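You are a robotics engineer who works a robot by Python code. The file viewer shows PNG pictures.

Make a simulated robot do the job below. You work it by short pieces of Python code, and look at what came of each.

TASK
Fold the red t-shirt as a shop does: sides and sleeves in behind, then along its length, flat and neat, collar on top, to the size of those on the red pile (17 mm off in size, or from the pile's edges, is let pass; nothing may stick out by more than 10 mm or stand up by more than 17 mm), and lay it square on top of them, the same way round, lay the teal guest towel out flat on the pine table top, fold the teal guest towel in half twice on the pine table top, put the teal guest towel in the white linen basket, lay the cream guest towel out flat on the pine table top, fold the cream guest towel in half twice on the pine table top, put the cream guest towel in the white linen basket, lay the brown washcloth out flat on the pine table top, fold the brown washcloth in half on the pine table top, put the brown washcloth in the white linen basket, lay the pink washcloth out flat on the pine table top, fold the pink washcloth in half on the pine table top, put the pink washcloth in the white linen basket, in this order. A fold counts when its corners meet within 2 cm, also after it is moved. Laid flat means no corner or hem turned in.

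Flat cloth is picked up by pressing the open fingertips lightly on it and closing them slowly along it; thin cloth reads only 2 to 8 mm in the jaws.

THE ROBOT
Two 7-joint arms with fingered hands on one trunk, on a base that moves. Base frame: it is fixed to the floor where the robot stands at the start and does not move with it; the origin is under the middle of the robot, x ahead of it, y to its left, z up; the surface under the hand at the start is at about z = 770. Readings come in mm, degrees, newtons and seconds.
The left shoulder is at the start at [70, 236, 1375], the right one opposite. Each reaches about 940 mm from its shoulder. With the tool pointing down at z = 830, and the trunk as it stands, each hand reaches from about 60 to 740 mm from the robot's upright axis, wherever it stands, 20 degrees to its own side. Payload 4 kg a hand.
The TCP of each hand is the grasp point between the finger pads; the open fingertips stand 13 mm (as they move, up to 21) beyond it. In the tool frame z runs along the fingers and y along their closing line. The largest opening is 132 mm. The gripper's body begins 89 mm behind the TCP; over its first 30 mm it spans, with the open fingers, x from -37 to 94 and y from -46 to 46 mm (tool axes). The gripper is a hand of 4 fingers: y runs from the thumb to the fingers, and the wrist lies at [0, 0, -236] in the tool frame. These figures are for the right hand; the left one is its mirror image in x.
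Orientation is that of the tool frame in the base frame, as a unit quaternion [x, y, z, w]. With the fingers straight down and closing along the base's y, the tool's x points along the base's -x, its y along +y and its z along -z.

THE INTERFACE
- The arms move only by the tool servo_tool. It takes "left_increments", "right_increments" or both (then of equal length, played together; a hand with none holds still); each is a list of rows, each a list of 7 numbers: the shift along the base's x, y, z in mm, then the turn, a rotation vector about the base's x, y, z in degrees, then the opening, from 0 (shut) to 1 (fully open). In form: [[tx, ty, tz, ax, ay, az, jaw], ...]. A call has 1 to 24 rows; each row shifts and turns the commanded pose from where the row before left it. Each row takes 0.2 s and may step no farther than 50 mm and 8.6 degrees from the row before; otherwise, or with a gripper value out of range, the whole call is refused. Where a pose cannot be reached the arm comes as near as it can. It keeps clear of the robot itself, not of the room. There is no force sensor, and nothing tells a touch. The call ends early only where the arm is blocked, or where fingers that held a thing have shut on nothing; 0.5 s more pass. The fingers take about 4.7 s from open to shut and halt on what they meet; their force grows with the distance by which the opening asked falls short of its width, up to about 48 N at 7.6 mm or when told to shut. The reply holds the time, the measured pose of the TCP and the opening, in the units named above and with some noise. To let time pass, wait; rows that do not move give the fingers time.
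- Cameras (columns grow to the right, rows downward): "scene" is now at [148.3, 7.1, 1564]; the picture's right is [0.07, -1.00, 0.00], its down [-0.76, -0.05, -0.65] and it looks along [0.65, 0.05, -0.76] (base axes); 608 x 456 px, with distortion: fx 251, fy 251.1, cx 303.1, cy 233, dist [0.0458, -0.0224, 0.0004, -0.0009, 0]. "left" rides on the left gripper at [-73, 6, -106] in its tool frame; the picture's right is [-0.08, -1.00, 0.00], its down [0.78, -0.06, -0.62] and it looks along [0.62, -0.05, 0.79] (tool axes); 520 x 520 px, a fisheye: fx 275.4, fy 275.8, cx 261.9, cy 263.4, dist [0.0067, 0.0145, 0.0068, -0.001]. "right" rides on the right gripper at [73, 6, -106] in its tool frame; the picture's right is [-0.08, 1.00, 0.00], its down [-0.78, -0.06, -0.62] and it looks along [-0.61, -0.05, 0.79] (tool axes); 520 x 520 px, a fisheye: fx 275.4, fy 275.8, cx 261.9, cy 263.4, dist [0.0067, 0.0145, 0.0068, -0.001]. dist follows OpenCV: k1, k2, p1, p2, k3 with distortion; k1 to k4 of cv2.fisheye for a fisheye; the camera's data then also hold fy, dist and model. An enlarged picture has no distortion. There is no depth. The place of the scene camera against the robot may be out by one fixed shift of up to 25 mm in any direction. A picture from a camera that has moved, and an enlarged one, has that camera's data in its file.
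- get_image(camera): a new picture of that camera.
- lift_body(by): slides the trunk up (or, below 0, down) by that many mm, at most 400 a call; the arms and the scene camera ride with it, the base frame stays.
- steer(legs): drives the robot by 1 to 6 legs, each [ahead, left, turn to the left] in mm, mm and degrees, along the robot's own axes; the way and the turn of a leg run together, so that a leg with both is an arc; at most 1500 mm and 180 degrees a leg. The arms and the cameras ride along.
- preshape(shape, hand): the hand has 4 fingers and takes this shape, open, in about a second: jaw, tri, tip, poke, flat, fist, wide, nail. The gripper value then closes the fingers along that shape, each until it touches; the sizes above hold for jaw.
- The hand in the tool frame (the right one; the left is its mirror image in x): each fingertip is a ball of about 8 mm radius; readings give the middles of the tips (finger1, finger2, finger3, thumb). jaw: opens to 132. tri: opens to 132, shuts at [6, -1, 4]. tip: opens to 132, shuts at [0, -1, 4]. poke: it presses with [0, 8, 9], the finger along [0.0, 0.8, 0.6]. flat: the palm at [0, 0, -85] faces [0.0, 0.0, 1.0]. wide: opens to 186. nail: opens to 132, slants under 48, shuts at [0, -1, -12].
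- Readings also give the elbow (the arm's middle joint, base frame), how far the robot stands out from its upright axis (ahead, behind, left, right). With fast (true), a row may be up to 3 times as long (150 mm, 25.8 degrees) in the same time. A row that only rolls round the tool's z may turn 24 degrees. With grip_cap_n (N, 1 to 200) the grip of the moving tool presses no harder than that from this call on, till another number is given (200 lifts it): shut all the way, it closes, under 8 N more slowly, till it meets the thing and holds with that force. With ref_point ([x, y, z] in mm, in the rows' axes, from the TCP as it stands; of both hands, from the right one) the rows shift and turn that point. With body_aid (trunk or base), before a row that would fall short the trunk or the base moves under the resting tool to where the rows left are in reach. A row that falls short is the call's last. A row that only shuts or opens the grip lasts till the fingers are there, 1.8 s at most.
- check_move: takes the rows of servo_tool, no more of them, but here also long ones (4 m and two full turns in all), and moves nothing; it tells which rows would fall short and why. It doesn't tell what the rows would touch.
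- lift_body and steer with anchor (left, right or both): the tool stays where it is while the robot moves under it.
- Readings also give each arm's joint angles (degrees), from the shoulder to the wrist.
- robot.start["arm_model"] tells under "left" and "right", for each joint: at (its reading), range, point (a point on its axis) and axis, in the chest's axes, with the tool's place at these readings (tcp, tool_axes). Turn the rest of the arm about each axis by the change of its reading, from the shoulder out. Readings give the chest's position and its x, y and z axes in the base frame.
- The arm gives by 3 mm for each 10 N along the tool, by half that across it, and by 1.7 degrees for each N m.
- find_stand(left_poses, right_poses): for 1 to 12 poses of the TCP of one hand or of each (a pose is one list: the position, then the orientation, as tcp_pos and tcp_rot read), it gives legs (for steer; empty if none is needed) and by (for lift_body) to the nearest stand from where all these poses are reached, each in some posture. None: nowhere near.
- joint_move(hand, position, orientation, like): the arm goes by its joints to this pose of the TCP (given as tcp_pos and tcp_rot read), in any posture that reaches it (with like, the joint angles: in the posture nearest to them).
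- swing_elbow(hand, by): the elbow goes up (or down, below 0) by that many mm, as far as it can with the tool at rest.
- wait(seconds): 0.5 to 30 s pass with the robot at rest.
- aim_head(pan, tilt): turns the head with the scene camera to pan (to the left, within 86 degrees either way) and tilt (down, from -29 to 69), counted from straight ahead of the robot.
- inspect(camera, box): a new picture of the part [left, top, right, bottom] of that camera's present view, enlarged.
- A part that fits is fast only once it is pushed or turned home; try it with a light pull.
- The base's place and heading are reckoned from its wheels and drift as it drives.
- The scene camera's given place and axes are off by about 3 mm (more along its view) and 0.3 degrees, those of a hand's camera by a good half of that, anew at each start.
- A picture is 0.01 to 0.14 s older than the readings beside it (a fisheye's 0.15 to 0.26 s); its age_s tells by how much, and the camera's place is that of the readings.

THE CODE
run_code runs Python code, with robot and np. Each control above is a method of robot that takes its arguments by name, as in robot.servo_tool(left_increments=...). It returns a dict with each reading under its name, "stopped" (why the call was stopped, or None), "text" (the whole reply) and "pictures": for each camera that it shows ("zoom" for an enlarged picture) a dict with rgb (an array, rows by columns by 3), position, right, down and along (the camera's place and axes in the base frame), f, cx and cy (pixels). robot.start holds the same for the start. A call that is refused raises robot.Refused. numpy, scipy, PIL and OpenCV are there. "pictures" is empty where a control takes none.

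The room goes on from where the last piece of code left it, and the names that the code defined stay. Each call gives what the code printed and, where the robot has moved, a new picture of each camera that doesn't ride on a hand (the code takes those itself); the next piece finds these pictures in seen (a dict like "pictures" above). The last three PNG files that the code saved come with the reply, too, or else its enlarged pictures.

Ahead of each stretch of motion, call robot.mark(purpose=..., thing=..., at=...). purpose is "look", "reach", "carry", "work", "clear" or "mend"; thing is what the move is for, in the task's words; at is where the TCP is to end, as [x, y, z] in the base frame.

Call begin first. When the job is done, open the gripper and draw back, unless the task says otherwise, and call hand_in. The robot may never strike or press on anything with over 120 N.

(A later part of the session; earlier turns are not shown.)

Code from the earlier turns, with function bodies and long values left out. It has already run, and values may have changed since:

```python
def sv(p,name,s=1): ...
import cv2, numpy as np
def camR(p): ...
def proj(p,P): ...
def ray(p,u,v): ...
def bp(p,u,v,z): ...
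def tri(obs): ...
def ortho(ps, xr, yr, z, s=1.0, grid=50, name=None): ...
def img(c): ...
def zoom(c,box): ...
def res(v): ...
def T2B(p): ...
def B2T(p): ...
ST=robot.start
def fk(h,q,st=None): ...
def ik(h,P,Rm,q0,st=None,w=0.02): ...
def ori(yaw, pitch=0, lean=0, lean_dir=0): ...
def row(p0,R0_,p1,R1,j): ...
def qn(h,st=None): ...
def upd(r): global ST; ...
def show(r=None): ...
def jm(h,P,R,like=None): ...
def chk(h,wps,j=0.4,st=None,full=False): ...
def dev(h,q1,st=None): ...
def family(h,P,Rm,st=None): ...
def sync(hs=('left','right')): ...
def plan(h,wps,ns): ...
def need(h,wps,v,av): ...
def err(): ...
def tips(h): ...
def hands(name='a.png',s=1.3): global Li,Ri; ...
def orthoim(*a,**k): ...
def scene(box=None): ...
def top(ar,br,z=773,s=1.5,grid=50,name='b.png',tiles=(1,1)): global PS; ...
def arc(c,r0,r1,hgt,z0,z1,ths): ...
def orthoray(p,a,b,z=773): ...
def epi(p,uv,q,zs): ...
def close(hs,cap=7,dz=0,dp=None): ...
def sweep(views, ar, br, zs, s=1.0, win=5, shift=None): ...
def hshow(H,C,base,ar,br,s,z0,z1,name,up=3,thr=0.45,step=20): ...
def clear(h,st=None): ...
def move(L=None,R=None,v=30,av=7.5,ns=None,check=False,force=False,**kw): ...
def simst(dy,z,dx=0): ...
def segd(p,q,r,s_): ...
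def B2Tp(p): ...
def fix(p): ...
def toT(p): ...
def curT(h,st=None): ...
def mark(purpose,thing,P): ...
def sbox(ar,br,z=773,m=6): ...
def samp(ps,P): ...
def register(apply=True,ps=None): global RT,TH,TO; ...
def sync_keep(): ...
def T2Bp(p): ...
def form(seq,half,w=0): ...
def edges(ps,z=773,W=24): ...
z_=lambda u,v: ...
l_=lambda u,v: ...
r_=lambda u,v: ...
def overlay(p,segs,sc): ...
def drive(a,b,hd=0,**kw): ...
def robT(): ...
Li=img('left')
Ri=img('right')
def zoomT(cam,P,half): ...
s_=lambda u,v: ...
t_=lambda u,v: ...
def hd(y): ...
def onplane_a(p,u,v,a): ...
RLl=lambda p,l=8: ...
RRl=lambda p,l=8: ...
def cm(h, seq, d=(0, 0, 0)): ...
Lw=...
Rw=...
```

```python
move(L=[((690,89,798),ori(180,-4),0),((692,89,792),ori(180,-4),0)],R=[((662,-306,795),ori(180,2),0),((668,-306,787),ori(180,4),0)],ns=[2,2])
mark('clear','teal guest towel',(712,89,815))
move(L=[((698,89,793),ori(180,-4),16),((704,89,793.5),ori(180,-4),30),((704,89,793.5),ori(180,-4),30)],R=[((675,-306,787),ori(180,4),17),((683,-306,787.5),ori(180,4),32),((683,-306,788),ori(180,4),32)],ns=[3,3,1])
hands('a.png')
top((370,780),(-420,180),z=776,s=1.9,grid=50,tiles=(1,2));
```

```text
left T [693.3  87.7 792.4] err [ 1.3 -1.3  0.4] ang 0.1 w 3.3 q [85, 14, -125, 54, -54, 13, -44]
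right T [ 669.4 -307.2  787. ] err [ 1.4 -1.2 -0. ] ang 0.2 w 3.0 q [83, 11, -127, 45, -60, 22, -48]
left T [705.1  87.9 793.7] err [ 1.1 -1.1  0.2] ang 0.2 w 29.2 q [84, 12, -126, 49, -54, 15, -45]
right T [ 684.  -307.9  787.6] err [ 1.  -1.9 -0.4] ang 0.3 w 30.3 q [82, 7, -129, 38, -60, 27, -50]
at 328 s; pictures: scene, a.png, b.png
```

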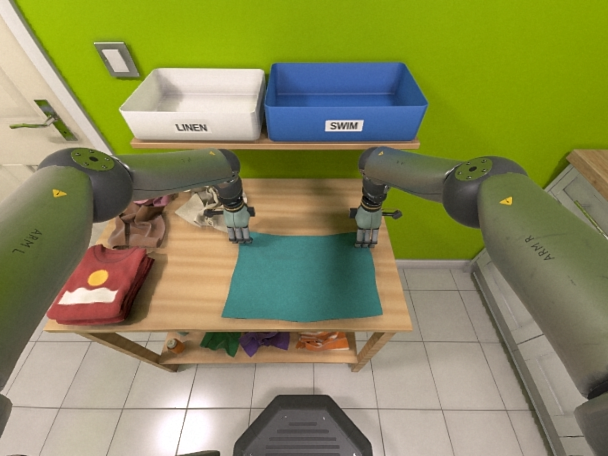

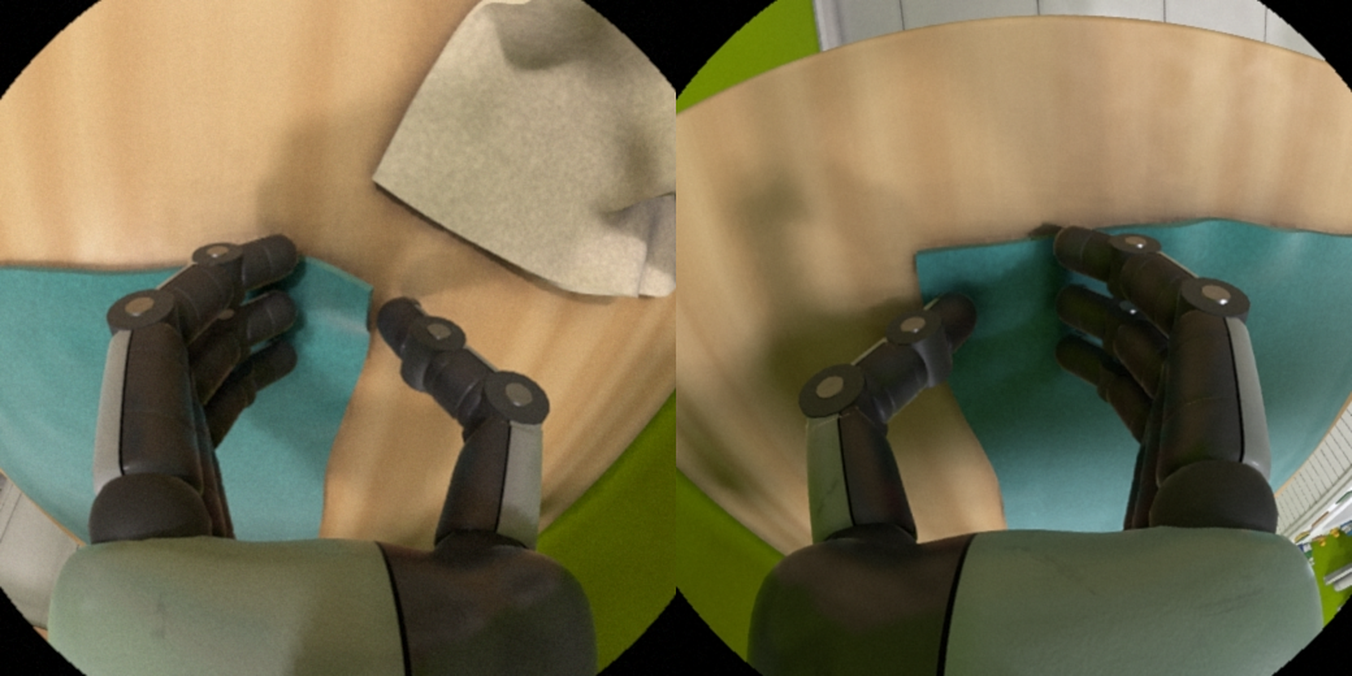

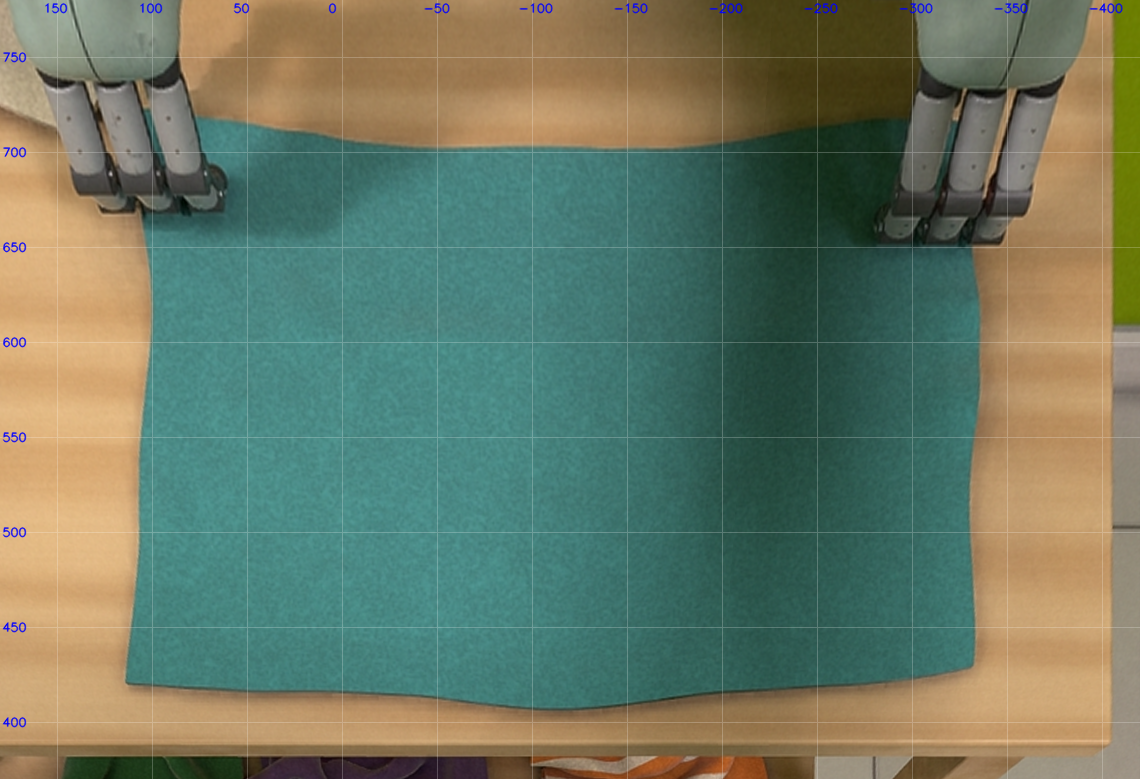

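```python
move(L=[((700,86,812),ori(180,-2),32),((692,82,835),ori(180,2),33)],R=[((683,-307,808),ori(180,4),32),((686,-306,832),ori(180,3),33)],v=12)
upd(robot.wait(seconds=1.0))
hands('a.png')
top((370,780),(-420,180),z=777,s=1.9,grid=50,tiles=(1,2));
sv(np.hstack([orthoim(toT(Li),(640,760),(20,140),777,5,grid=10),orthoim(toT(Ri),(640,760),(-370,-250),777,5,grid=10)]),'c.png',1)
```

```text
left T [692.9  81.3 834.9] err [ 0.9 -0.7 -0.1] ang 0.1 w 31.4 q [88, 10, -126, 47, -62, 24, -48]
right T [ 687.3 -307.7  831.1] err [ 1.3 -1.7 -0.9] ang 0.3 w 32.6 q [88, 12, -126, 47, -62, 23, -49]
at 331 s; pictures: scene, a.png, b.png, c.png
```

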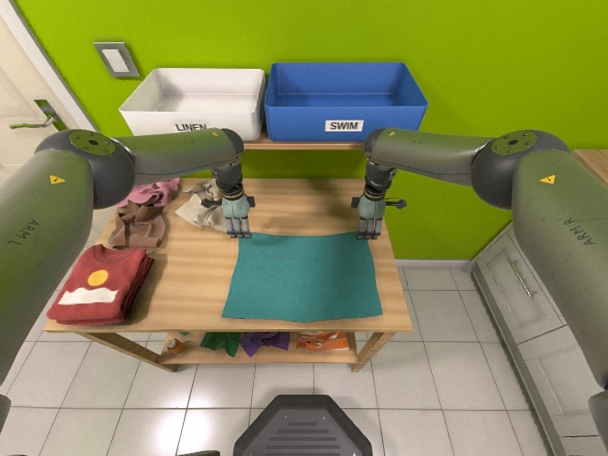

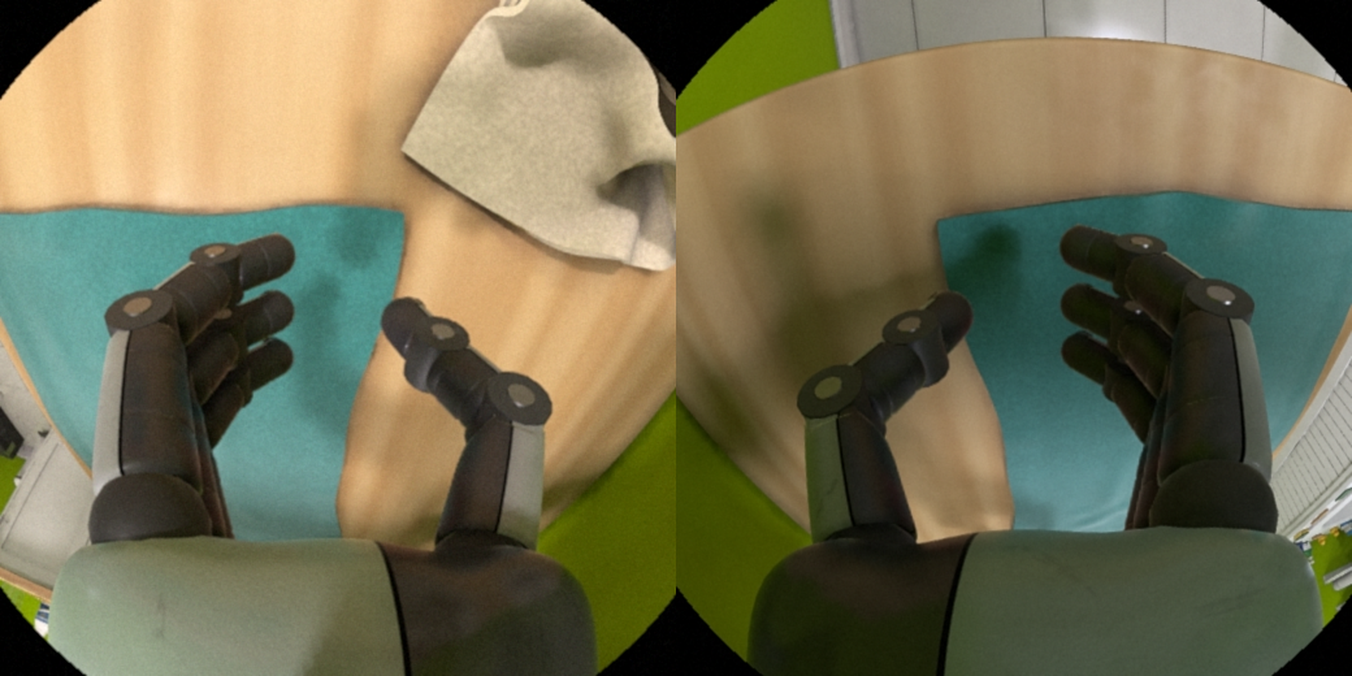

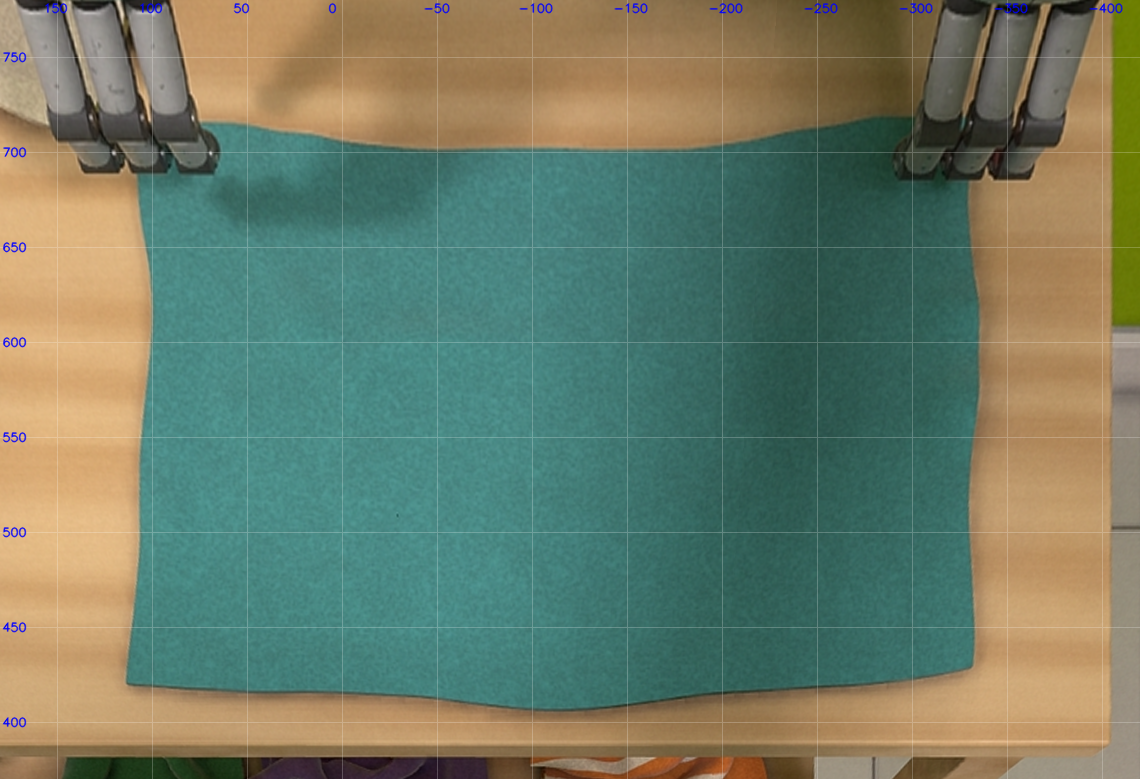

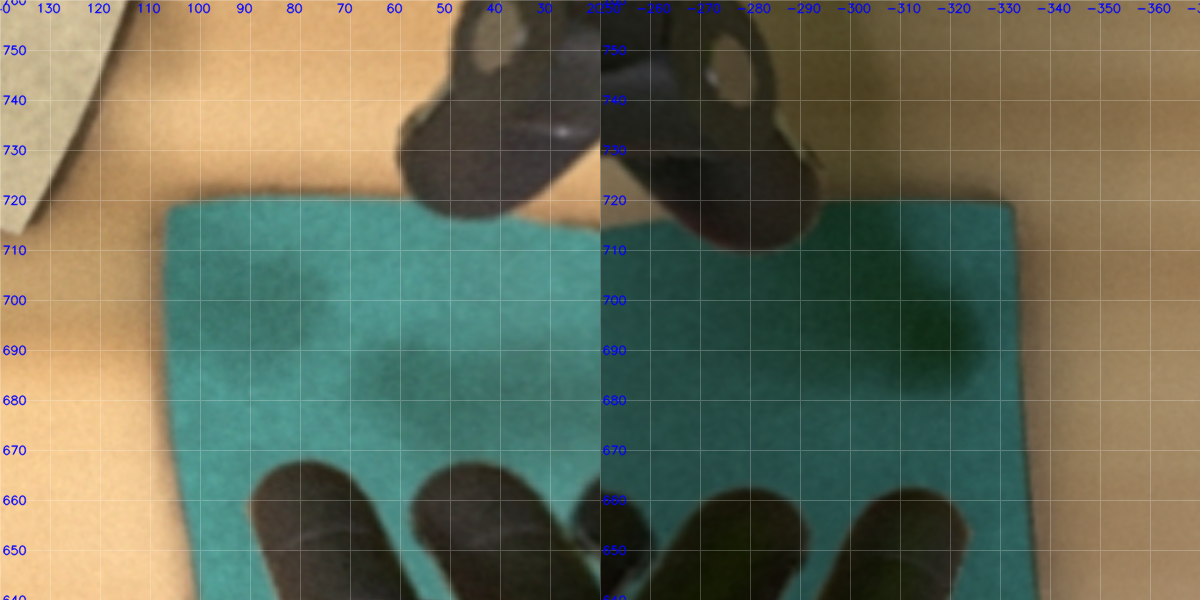

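```python
mark('reach','teal guest towel',(686,85,787))
RP=ori(180,4)
move(L=[((686,86,802),RP,38),((685,86,786.5),RP,38)],R=[((685,-309,800),RP,38),((685,-309,784.5),RP,38)],v=[16,8])
print(tips('left'),tips('right'))
close(['left','right'])
hands('a.png')
```

```text
left T [687.6  85.2 789.8] err [ 2.6 -0.8  3.3] ang 0.5 w 37.0 q [82, 5, -130, 35, -59, 29, -50]
right T [ 687.3 -309.8  786.3] err [ 2.3 -0.8  1.8] ang 0.4 w 37.7 q [81, 6, -130, 34, -60, 29, -52]
[[660.  108.2 787.3]
 [659.8  85.8 785.6]
 [660.1  61.8 786.5]
 [715.7  84.8 783.4]] [[ 659.8 -332.7  782.6]
 [ 660.4 -310.4  783.6]
 [ 660.5 -286.4  782. ]
 [ 715.2 -309.3  781.6]]
left T [686.7  85.1 787.8] err [ 1.7 -0.9  1.3] ang 0.3 w 15.5 q [81, 5, -131, 35, -59, 29, -50]
right T [ 686.7 -310.   784.8] err [ 1.7 -1.   0.3] ang 0.3 w 14.1 q [81, 6, -131, 34, -60, 29, -52]
left w 7.8 [[-23.5, 9.2, 3.7], [-0.6, 12.6, 5.1], [22.6, 9.1, 4.3], [0.4, -10.0, 2.5]]
right w 6.7 [[23.1, 8.3, 4.1], [0.0, 12.7, 5.6], [-22.6, 7.7, 4.4], [-0.9, -9.9, 1.7]]
at 337 s; pictures: scene, a.png
```

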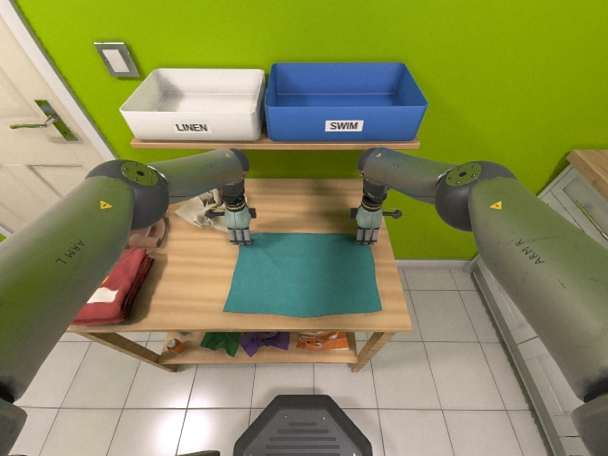

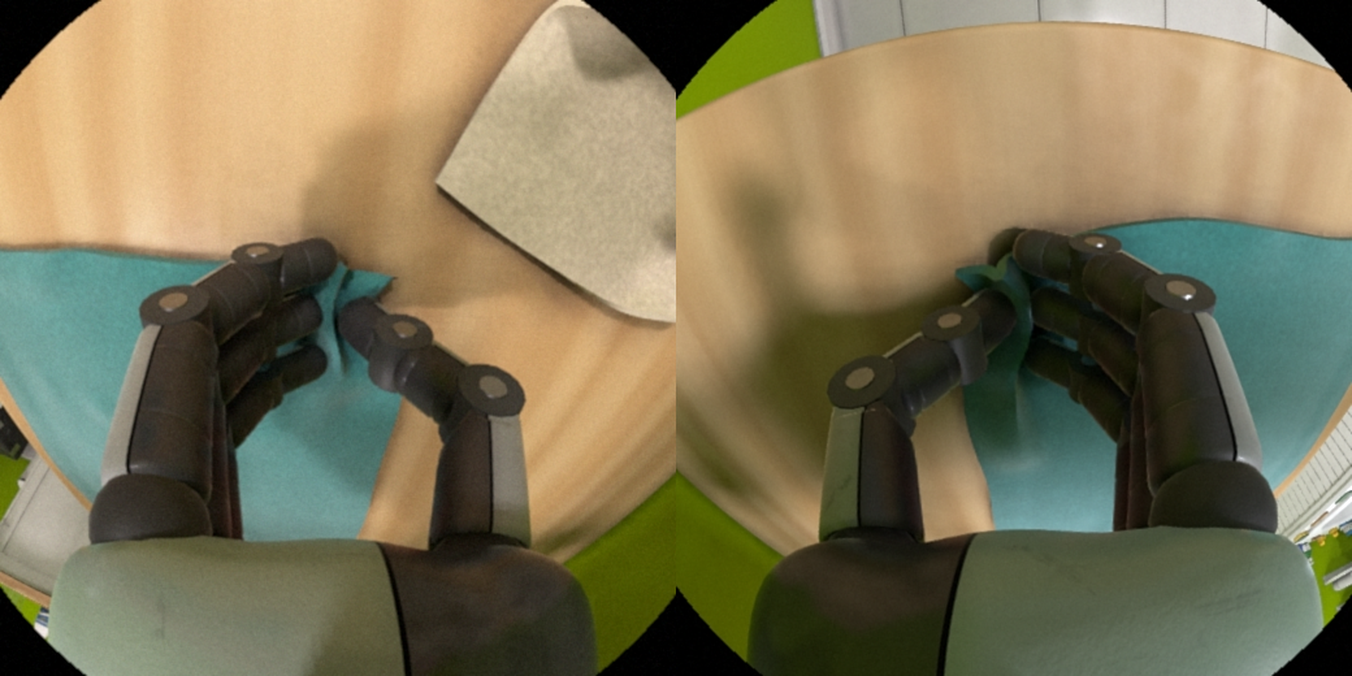

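```python
mark('work','teal guest towel',(470,90,803))
def P2(a,z,p,bl,br,da=0,w=0): return ((a,bl,z),ori(180,p),w),((a+da,br,z),ori(180,p),w)
seq=[P2(682,802,2,86,-310),P2(630,862,-8,87,-311,1),P2(580,903,-20,88,-311,4),P2(532,870,-32,89,-311,6),P2(495,835,-42,90,-311,8),P2(480,818,-45,90,-311,8)]
move(L=[s[0] for s in seq],R=[s[1] for s in seq],v=[8,18,20,20,16,10])
hands('a.png')
top((370,680),(-420,180),z=780,s=1.9,grid=50,tiles=(1,2));
```

```text
left T [480.2  89.5 818.2] err [ 0.2 -0.5  0.2] ang 0.1 w 3.3 q [76, 43, -147, 125, 40, -71, -90]
right T [ 488.8 -312.3  817.7] err [ 0.8 -1.3 -0.3] ang 0.2 w 4.1 q [78, 45, -147, 125, 32, -69, -83]
at 343 s; pictures: scene, a.png, b.png
```

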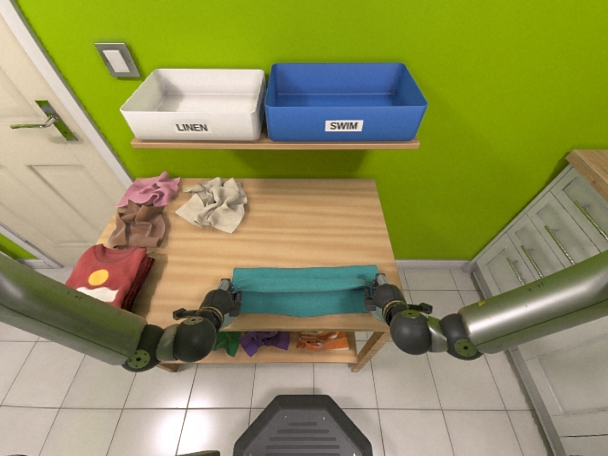

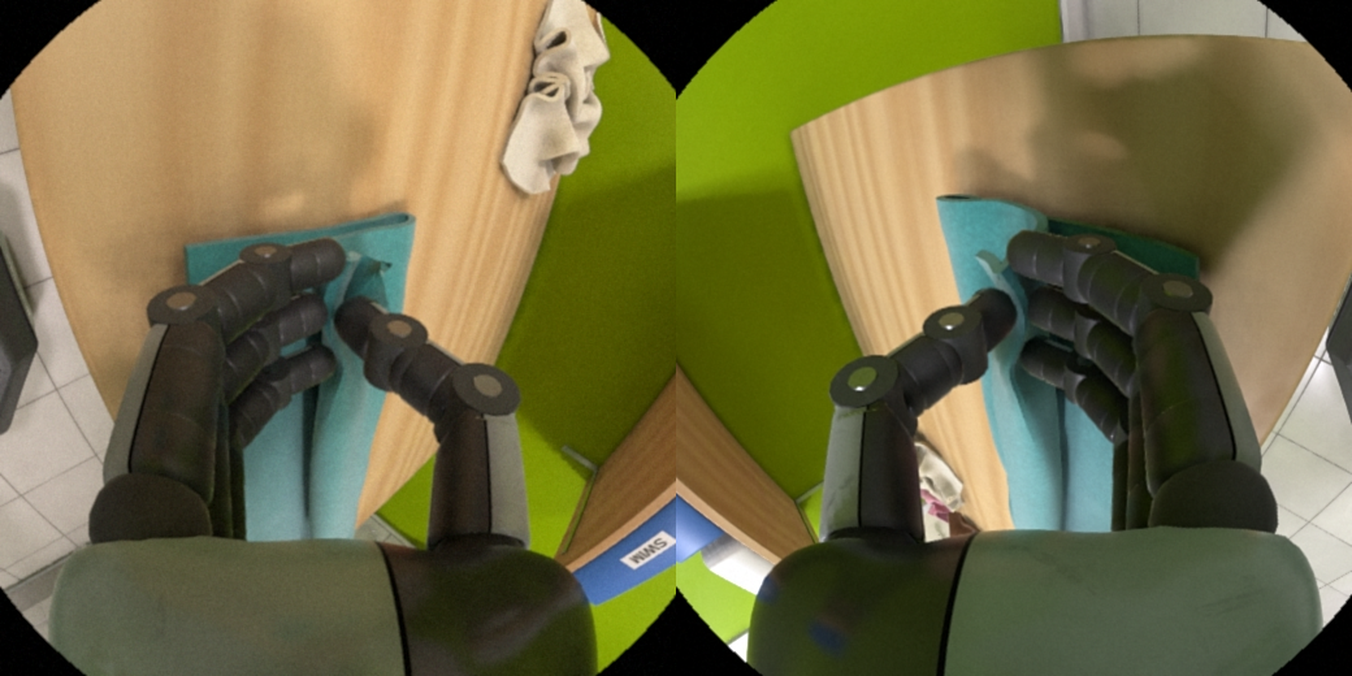

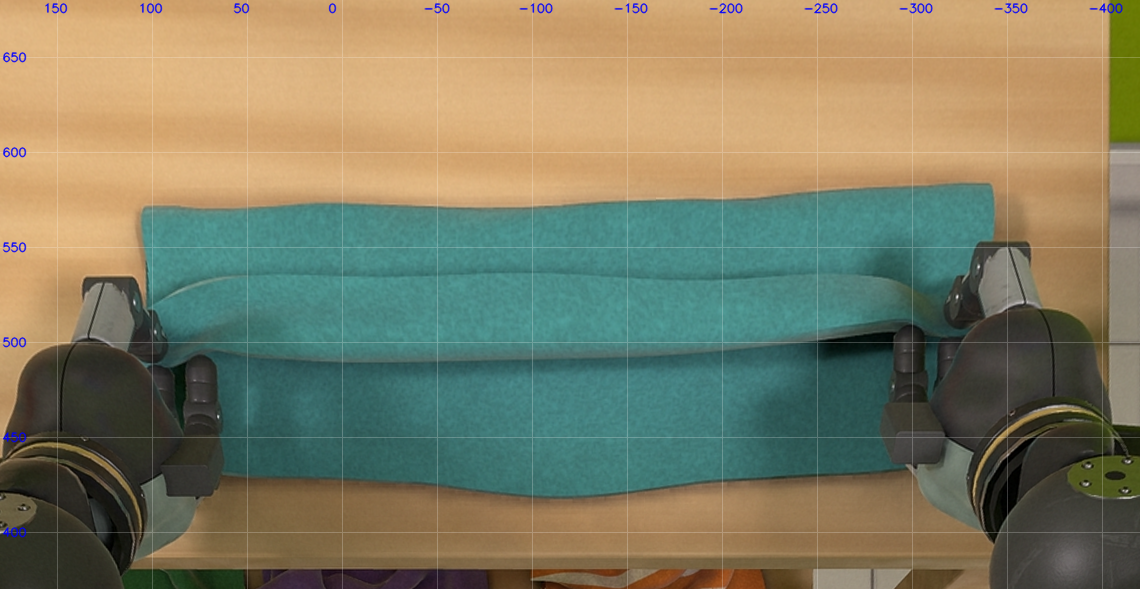

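```python
seq=[P2(470,806,-45,90,-311,6),P2(474,811,-45,90,-311,6,17),P2(478,818,-43,90,-311,6,40),P2(478,818,-43,90,-311,6,40)]
move(L=[s[0] for s in seq],R=[s[1] for s in seq],ns=[2,3,5,1])
hands('a.png')
top((370,680),(-420,180),z=780,s=1.9,grid=50,tiles=(1,2));
```

```text
left T [478.   88.6 818.8] err [ 0.  -1.4  0.8] ang 0.2 w 40.0 q [60, 53, -124, 126, 32, -69, -100]
right T [ 484.9 -311.8  817.4] err [ 0.9 -0.8 -0.6] ang 0.4 w 38.9 q [62, 54, -126, 125, 30, -67, -97]
at 346 s; pictures: scene, a.png, b.png
```

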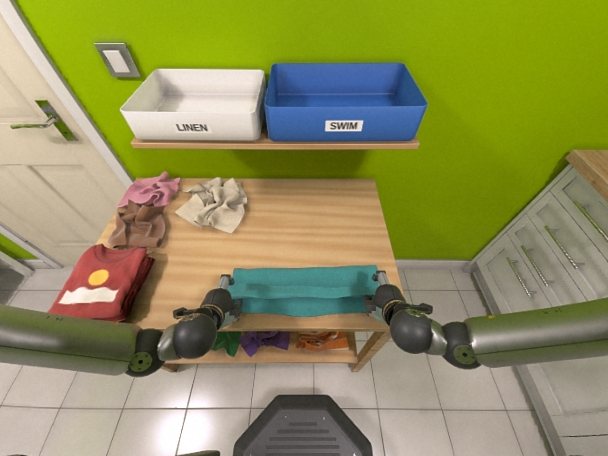

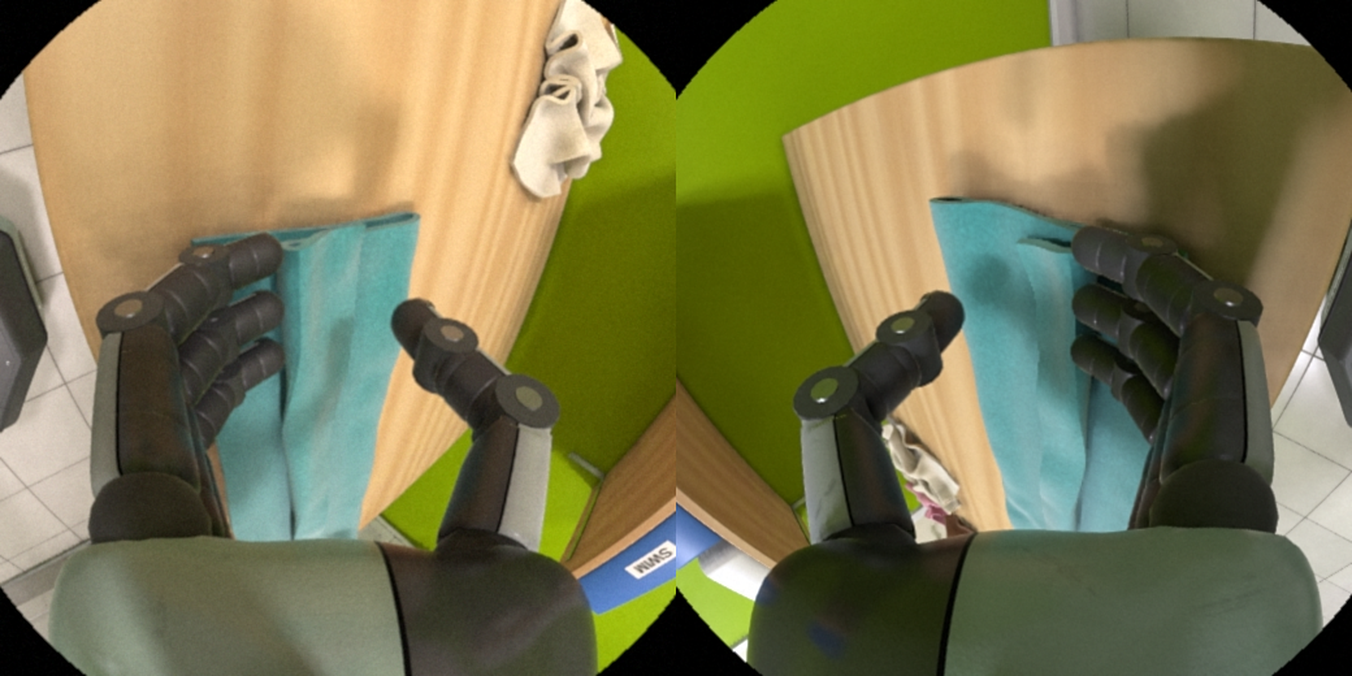

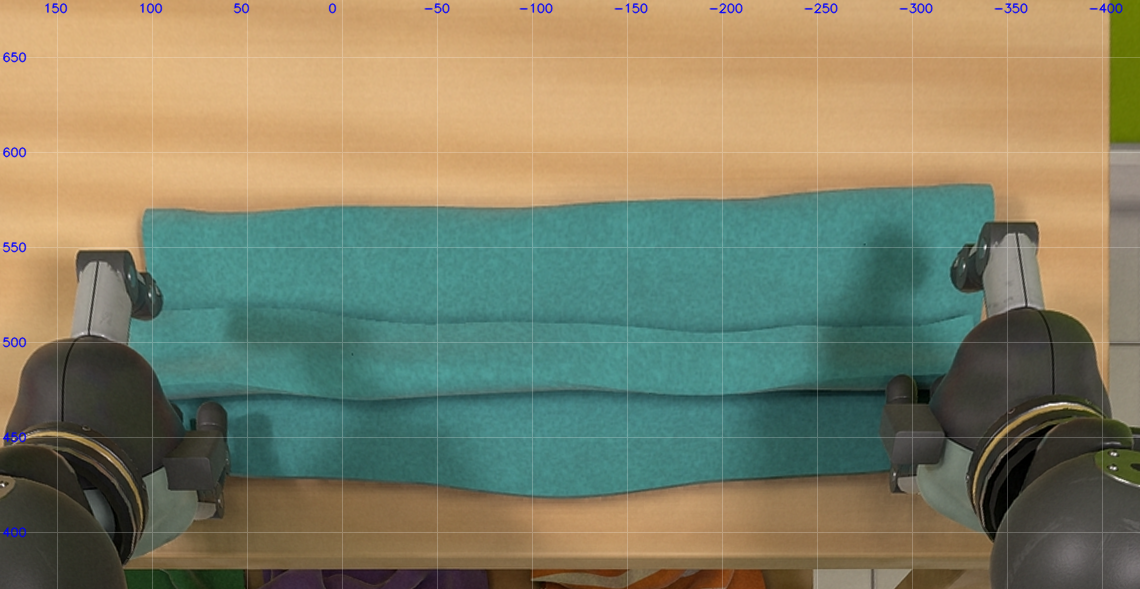

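```python
zl=toT(zoom('left',[190,120,340,270]));zr=toT(zoom('right',[180,120,330,270])); sv(np.hstack([zl['rgb'],zr['rgb']]),'a.png',1.4)
Z=scene(sbox((410,600),(-360,130),780));sv(Z,'b.png',2)
H,C=sweep([PS[1:],[toT(Li)],[toT(Ri)]],(410,600),(-360,130),np.arange(772,805,1.0),s=1.0,win=6)
hshow(H,C,PS[1:],(410,600),(-360,130),1.0,773,800,'c.png',up=1.5,thr=0.3,step=30)
```

```text
Traceback (most recent call last):
  File "code134", line 4, in <module>
    hshow(H,C,PS[1:],(410,600),(-360,130),1.0,773,800,'c.png',up=1.5,thr=0.3,step=30)
    ~~~~~^^^^^^^^^^^^^^^^^^^^^^^^^^^^^^^^^^^^^^^^^^^^^^^^^^^^^^^^^^^^^^^^^^^^^^^^^^^^
  File "code49", line 22, in hshow
    if C[i,j]>thr: cv2.putText(col,str(int(H[i,j]-773)),(j*up-6,i*up+4),0,0.42,(255,255,255),1,cv2.LINE_AA)
                   ~~~~~~~~~~~^^^^^^^^^^^^^^^^^^^^^^^^^^^^^^^^^^^^^^^^^^^^^^^^^^^^^^^^^^^^^^^^^^^^^^^^^^^^^
cv2.error: OpenCV(4.12.0) :-1: error: (-5:Bad argument) in function 'putText'
> Overload resolution failed:
>  - Can't parse 'org'. Sequence item with index 0 has a wrong type
>  - Can't parse 'org'. Sequence item with index 0 has a wrong type
at 346 s; pictures: a.png, b.png
```

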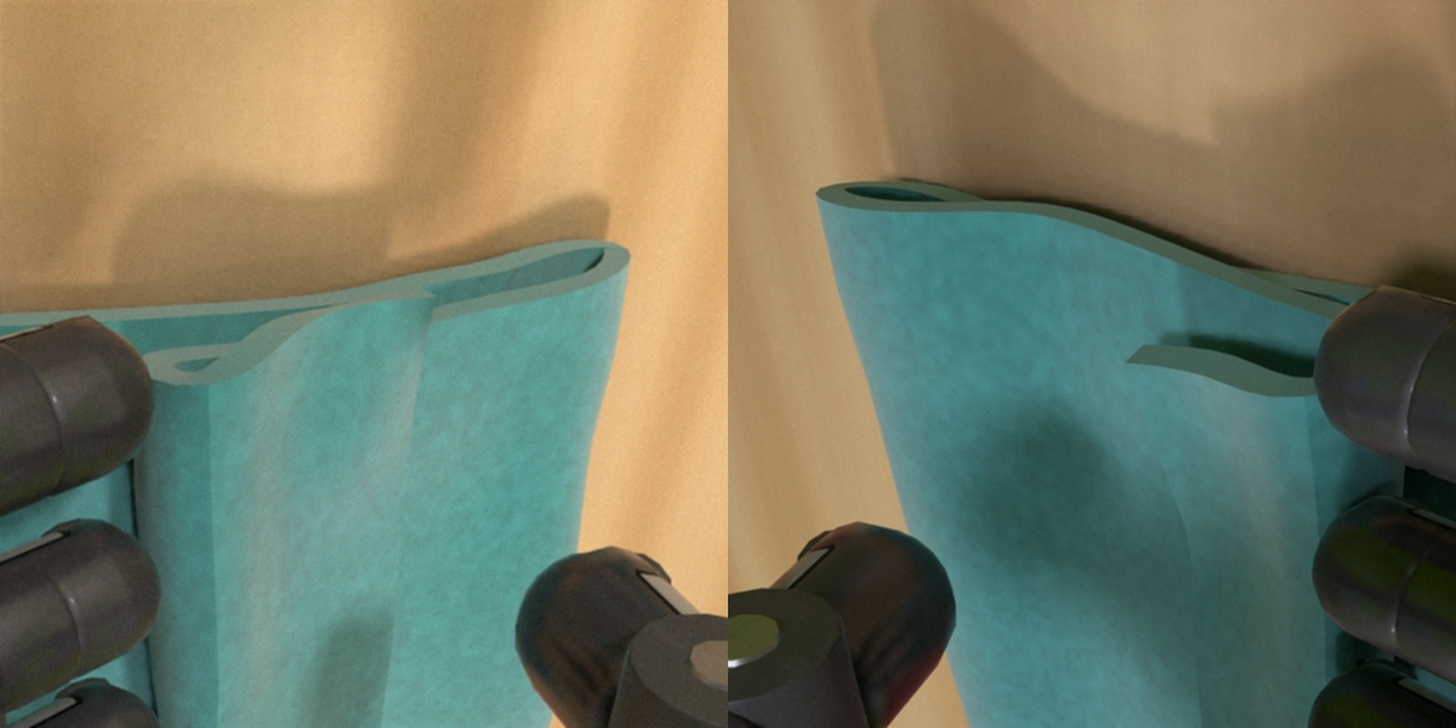

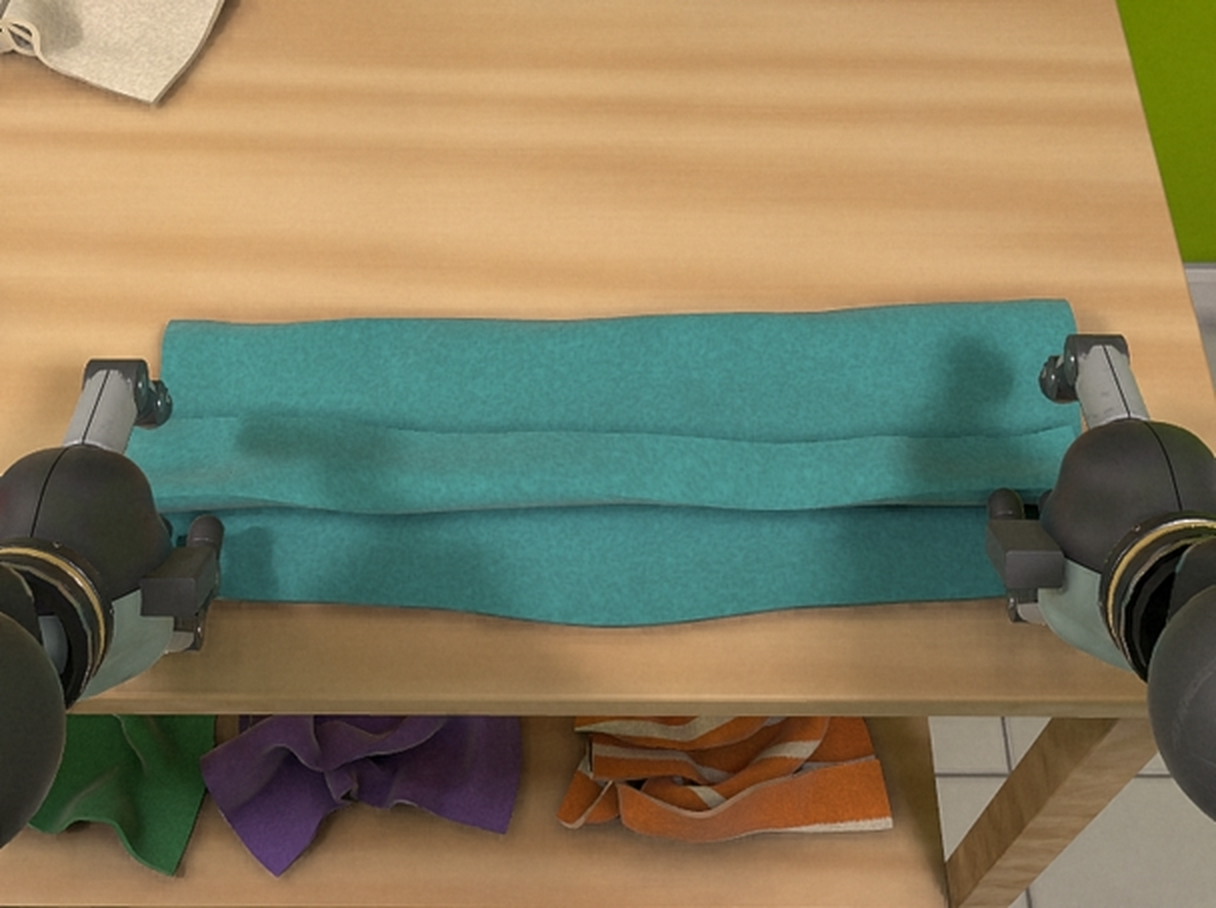

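```python
print(ST['left_fingertips'],ST['right_fingertips'])
def tp(th,zf,w,yaw=180,tz=3.3,fz=5.0):
    # pose that puts the thumb's middle at th and the finger tips' middles at height zf
    D=w+17;p=np.degrees(np.arcsin(np.clip((zf-th[2]+(fz-tz))/D,-.7,.7)));R=ori(yaw,p)
    return (np.array(th,float)-R@np.array([0,-(9+w/2),tz]),R,w)
mark('mend','teal guest towel',(520,25,790))
L0=tp((534,25,785.5),789.5,8);R0=tp((526,-257,783.5),787.5,8)
print(L0[0],R0[0])
up=lambda s,dz,w=None,d=(0,0):(s[0]+[d[0],d[1],dz],s[1],s[2] if w is None else w)
move(L=[((470,80,835),ori(180,-32),30),up(L0,32,12,(-8,5)),up(L0,10)],R=[((476,-303,835),ori(180,-32),30),up(R0,32,12,(-8,-5)),up(R0,10)],v=[16,18,12])
hands('a.png')
print(tips('left'),tips('right'))
sv(np.hstack([orthoim(toT(Li),(440,570),(-30,120),787,4,grid=10),orthoim(toT(Ri),(440,570),(-350,-200),787,4,grid=10)]),'c.png',1)
```

```text
[[-22.4, 29.1, 5.4], [0.5, 28.0, 5.0], [23.1, 28.1, 4.9], [0.0, -30.4, 4.3]] [[22.6, 28.5, 5.6], [0.3, 28.9, 4.2], [-22.9, 27.9, 4.6], [-0.2, -28.5, 3.9]]
[522.1  25.  791.7] [ 514.1 -257.   789.7]
left T [523.   24.2 802.1] err [ 0.9 -0.8  0.4] ang 0.2 w 12.9 q [75, 22, -100, 76, -79, 1, -35]
right T [ 515.3 -258.1  798.6] err [ 1.2 -1.1 -1.1] ang 0.1 w 11.5 q [75, 25, -101, 79, -78, 1, -35]
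[[508.3  46.7 800.2]
 [509.8  24.6 799.8]
 [507.8   0.7 800. ]
 [536.1  25.3 796.7]] [[ 501.  -281.   796.9]
 [ 500.3 -258.5  796.6]
 [ 501.7 -235.1  796.9]
 [ 527.2 -257.6  792.8]]
at 349 s; pictures: scene, a.png, c.png
```

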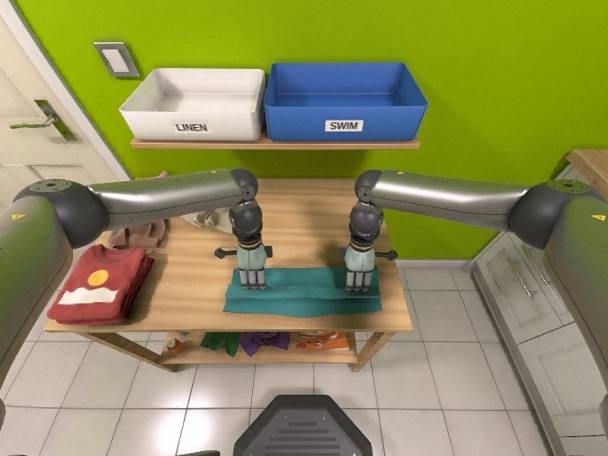

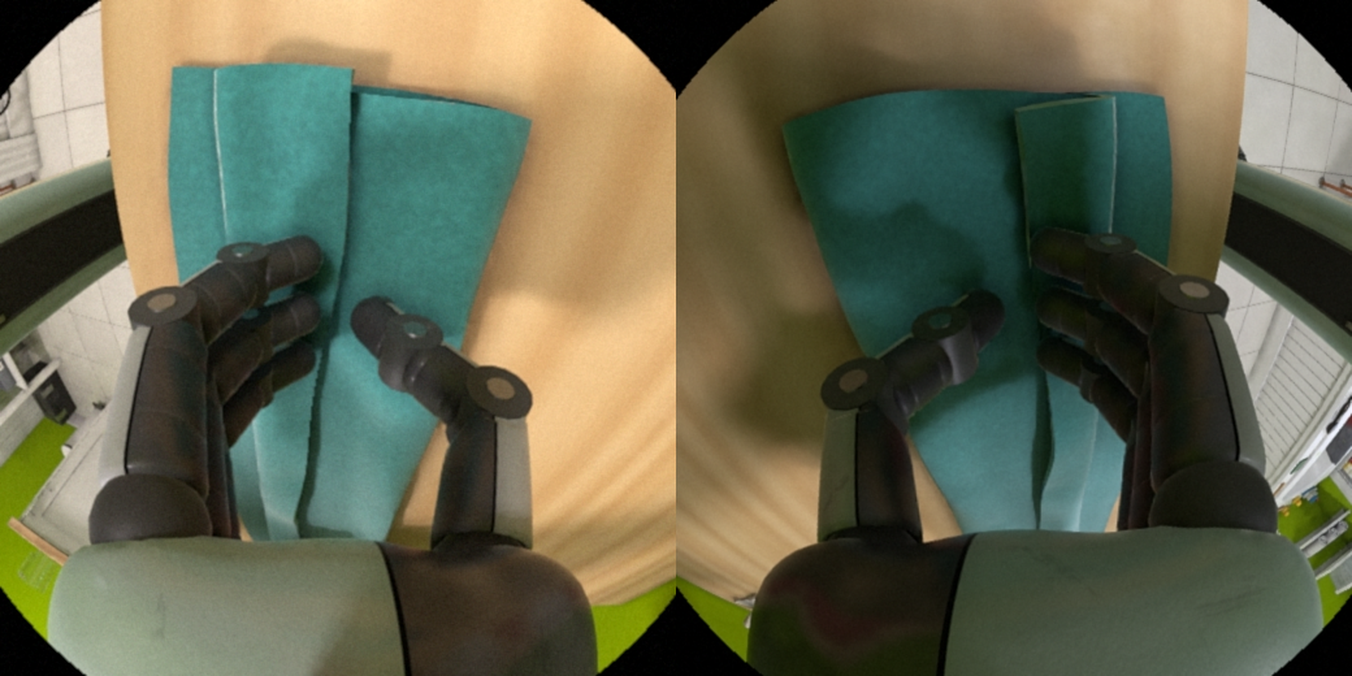

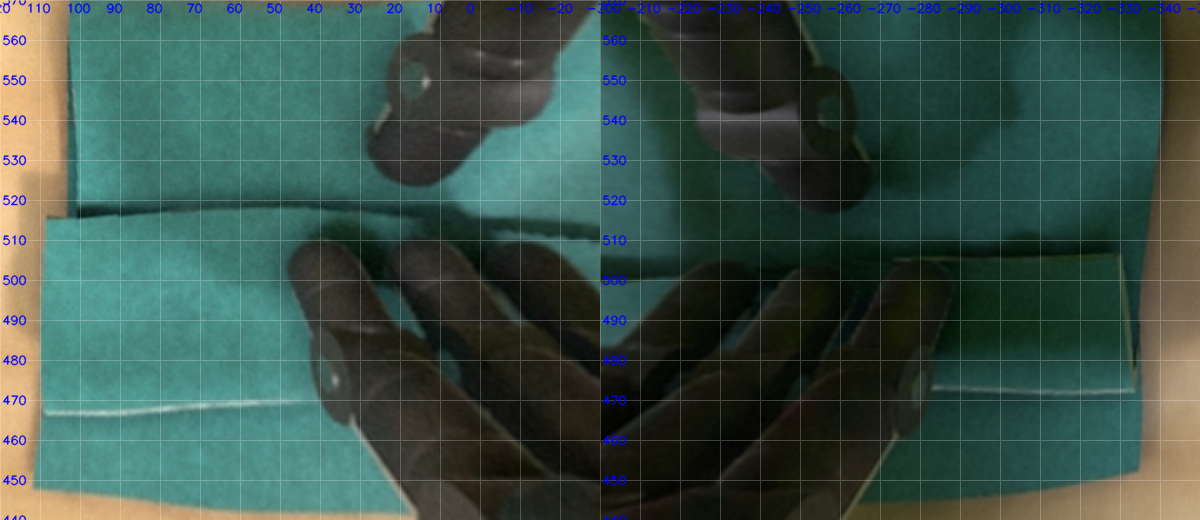

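```python
thL=(534,25,785.0);thR=(522.5,-257,783.0)
move(L=[tp(thL,789.5,11)],R=[tp(thR,787.5,11)],ns=[2])
print(tips('left')[[1,3]],tips('right')[[1,3]])
ws=[19,27,35,47]
move(L=[tp(thL,789.5,w) for w in ws],R=[tp(thR,787.5,w) for w in ws],ns=[2,2,2,3])
print(tips('left')[[1,3]],tips('right')[[1,3]])
hands('a.png')
top((370,680),(-420,180),z=782,s=1.9,grid=50,tiles=(1,2));
```

```text
left T [521.5  23.5 794. ] err [ 0.9 -1.5  2.6] ang 0.3 w 10.7 q [76, 21, -104, 77, -76, 2, -34]
right T [ 510.  -258.   790.4] err [ 0.9 -1.   1. ] ang 0.3 w 10.7 q [77, 25, -106, 81, -74, 2, -34]
[[508.3  24.3 792.1]
 [533.9  23.8 788.4]] [[ 495.9 -258.2  788.5]
 [ 523.8 -257.4  784.9]]
left T [503.   22.6 794.3] err [ 1.  -2.4  2.9] ang 0.3 w 45.9 q [78, 26, -107, 91, -70, -6, -26]
right T [ 491.8 -257.3  790.2] err [ 1.3 -0.3  0.8] ang 0.4 w 47.4 q [77, 30, -107, 94, -69, -8, -27]
[[472.4  22.9 792.8]
 [534.4  22.1 787.9]] [[ 459.8 -257.   788.6]
 [ 524.8 -257.1  783.5]]
at 353 s; pictures: scene, a.png, b.png
```

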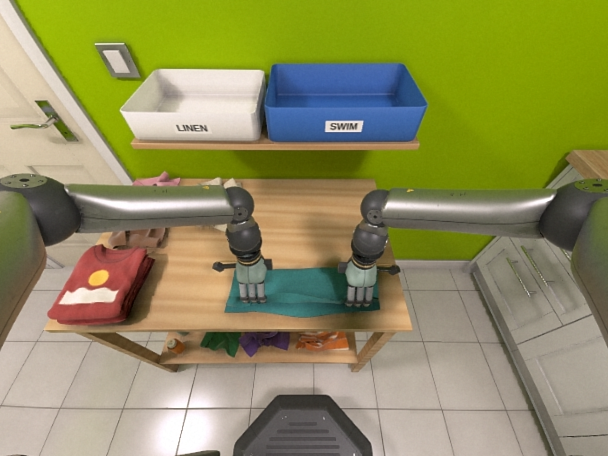

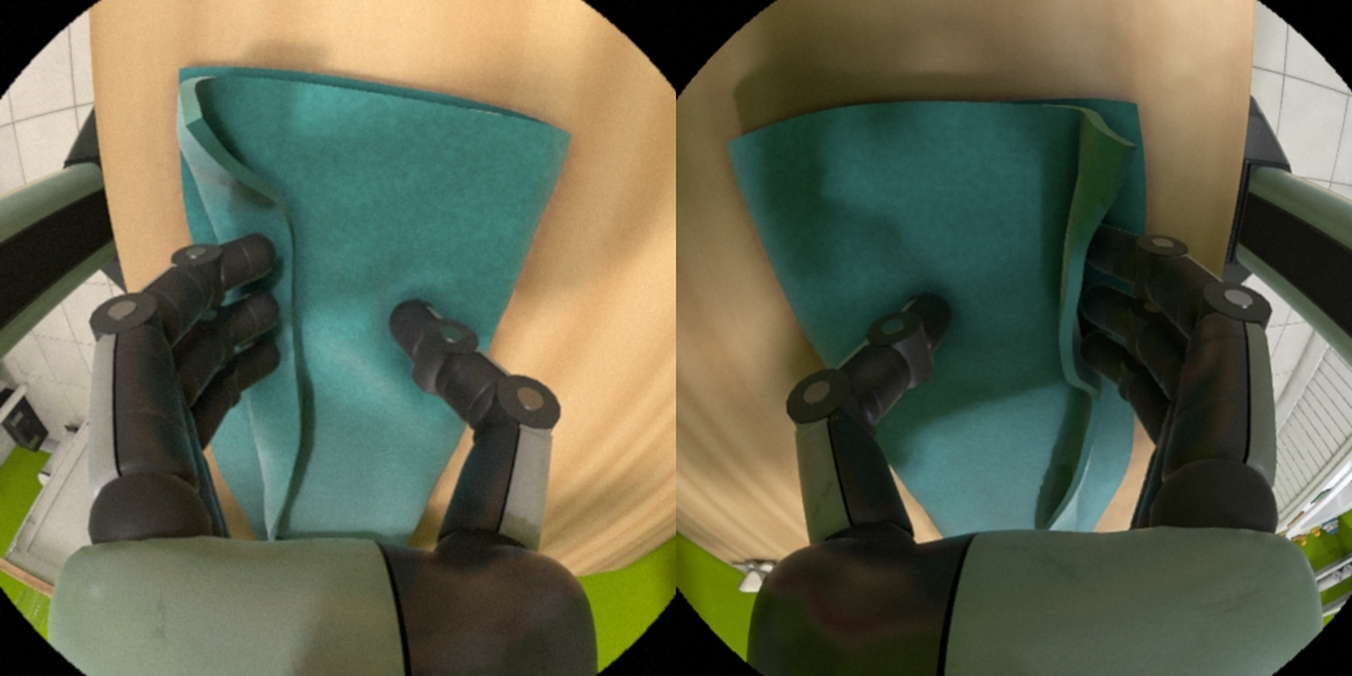

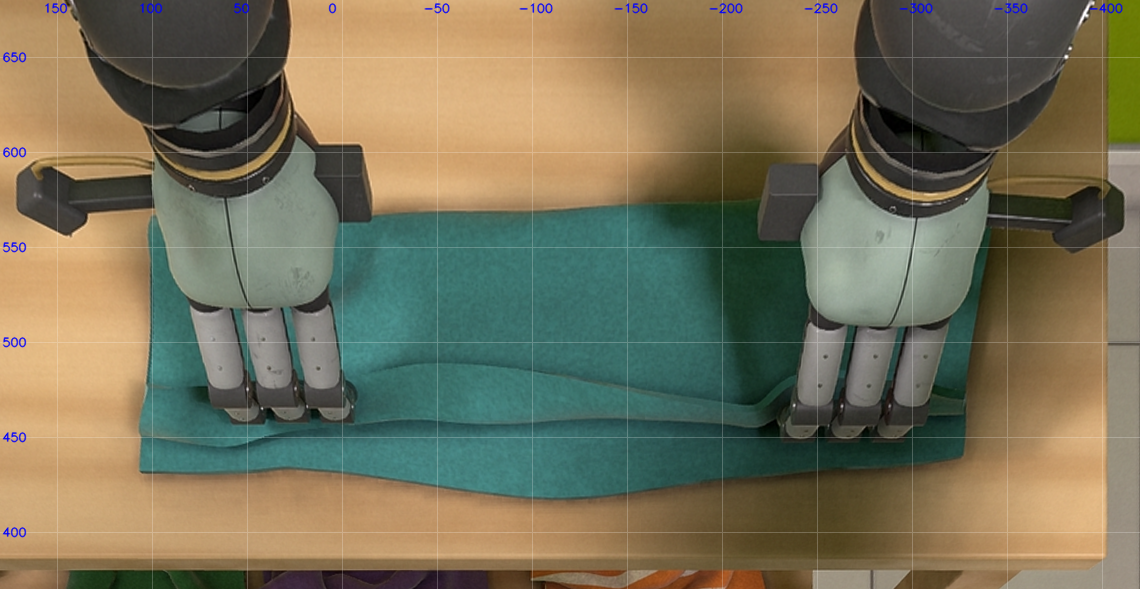

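```python
move(L=[tp(thL,789.5,59),tp(thL,789,71),tp(thL,790,84)],R=[tp(thR,789,59),tp(thR,792,71),tp(thR,794,80)],ns=[3,3,3])
hands('a.png')
top((370,680),(-420,180),z=782,s=1.9,grid=50,tiles=(1,2));
```

```text
left T [483.6  22.5 793.2] err [ 0.2 -2.5  1.5] ang 0.4 w 85.5 q [77, 28, -108, 97, -69, -10, -22]
right T [ 474.8 -258.   793. ] err [ 0.4 -1.   0.3] ang 0.5 w 80.3 q [77, 31, -107, 96, -71, -7, -25]
at 355 s; pictures: scene, a.png, b.png
```

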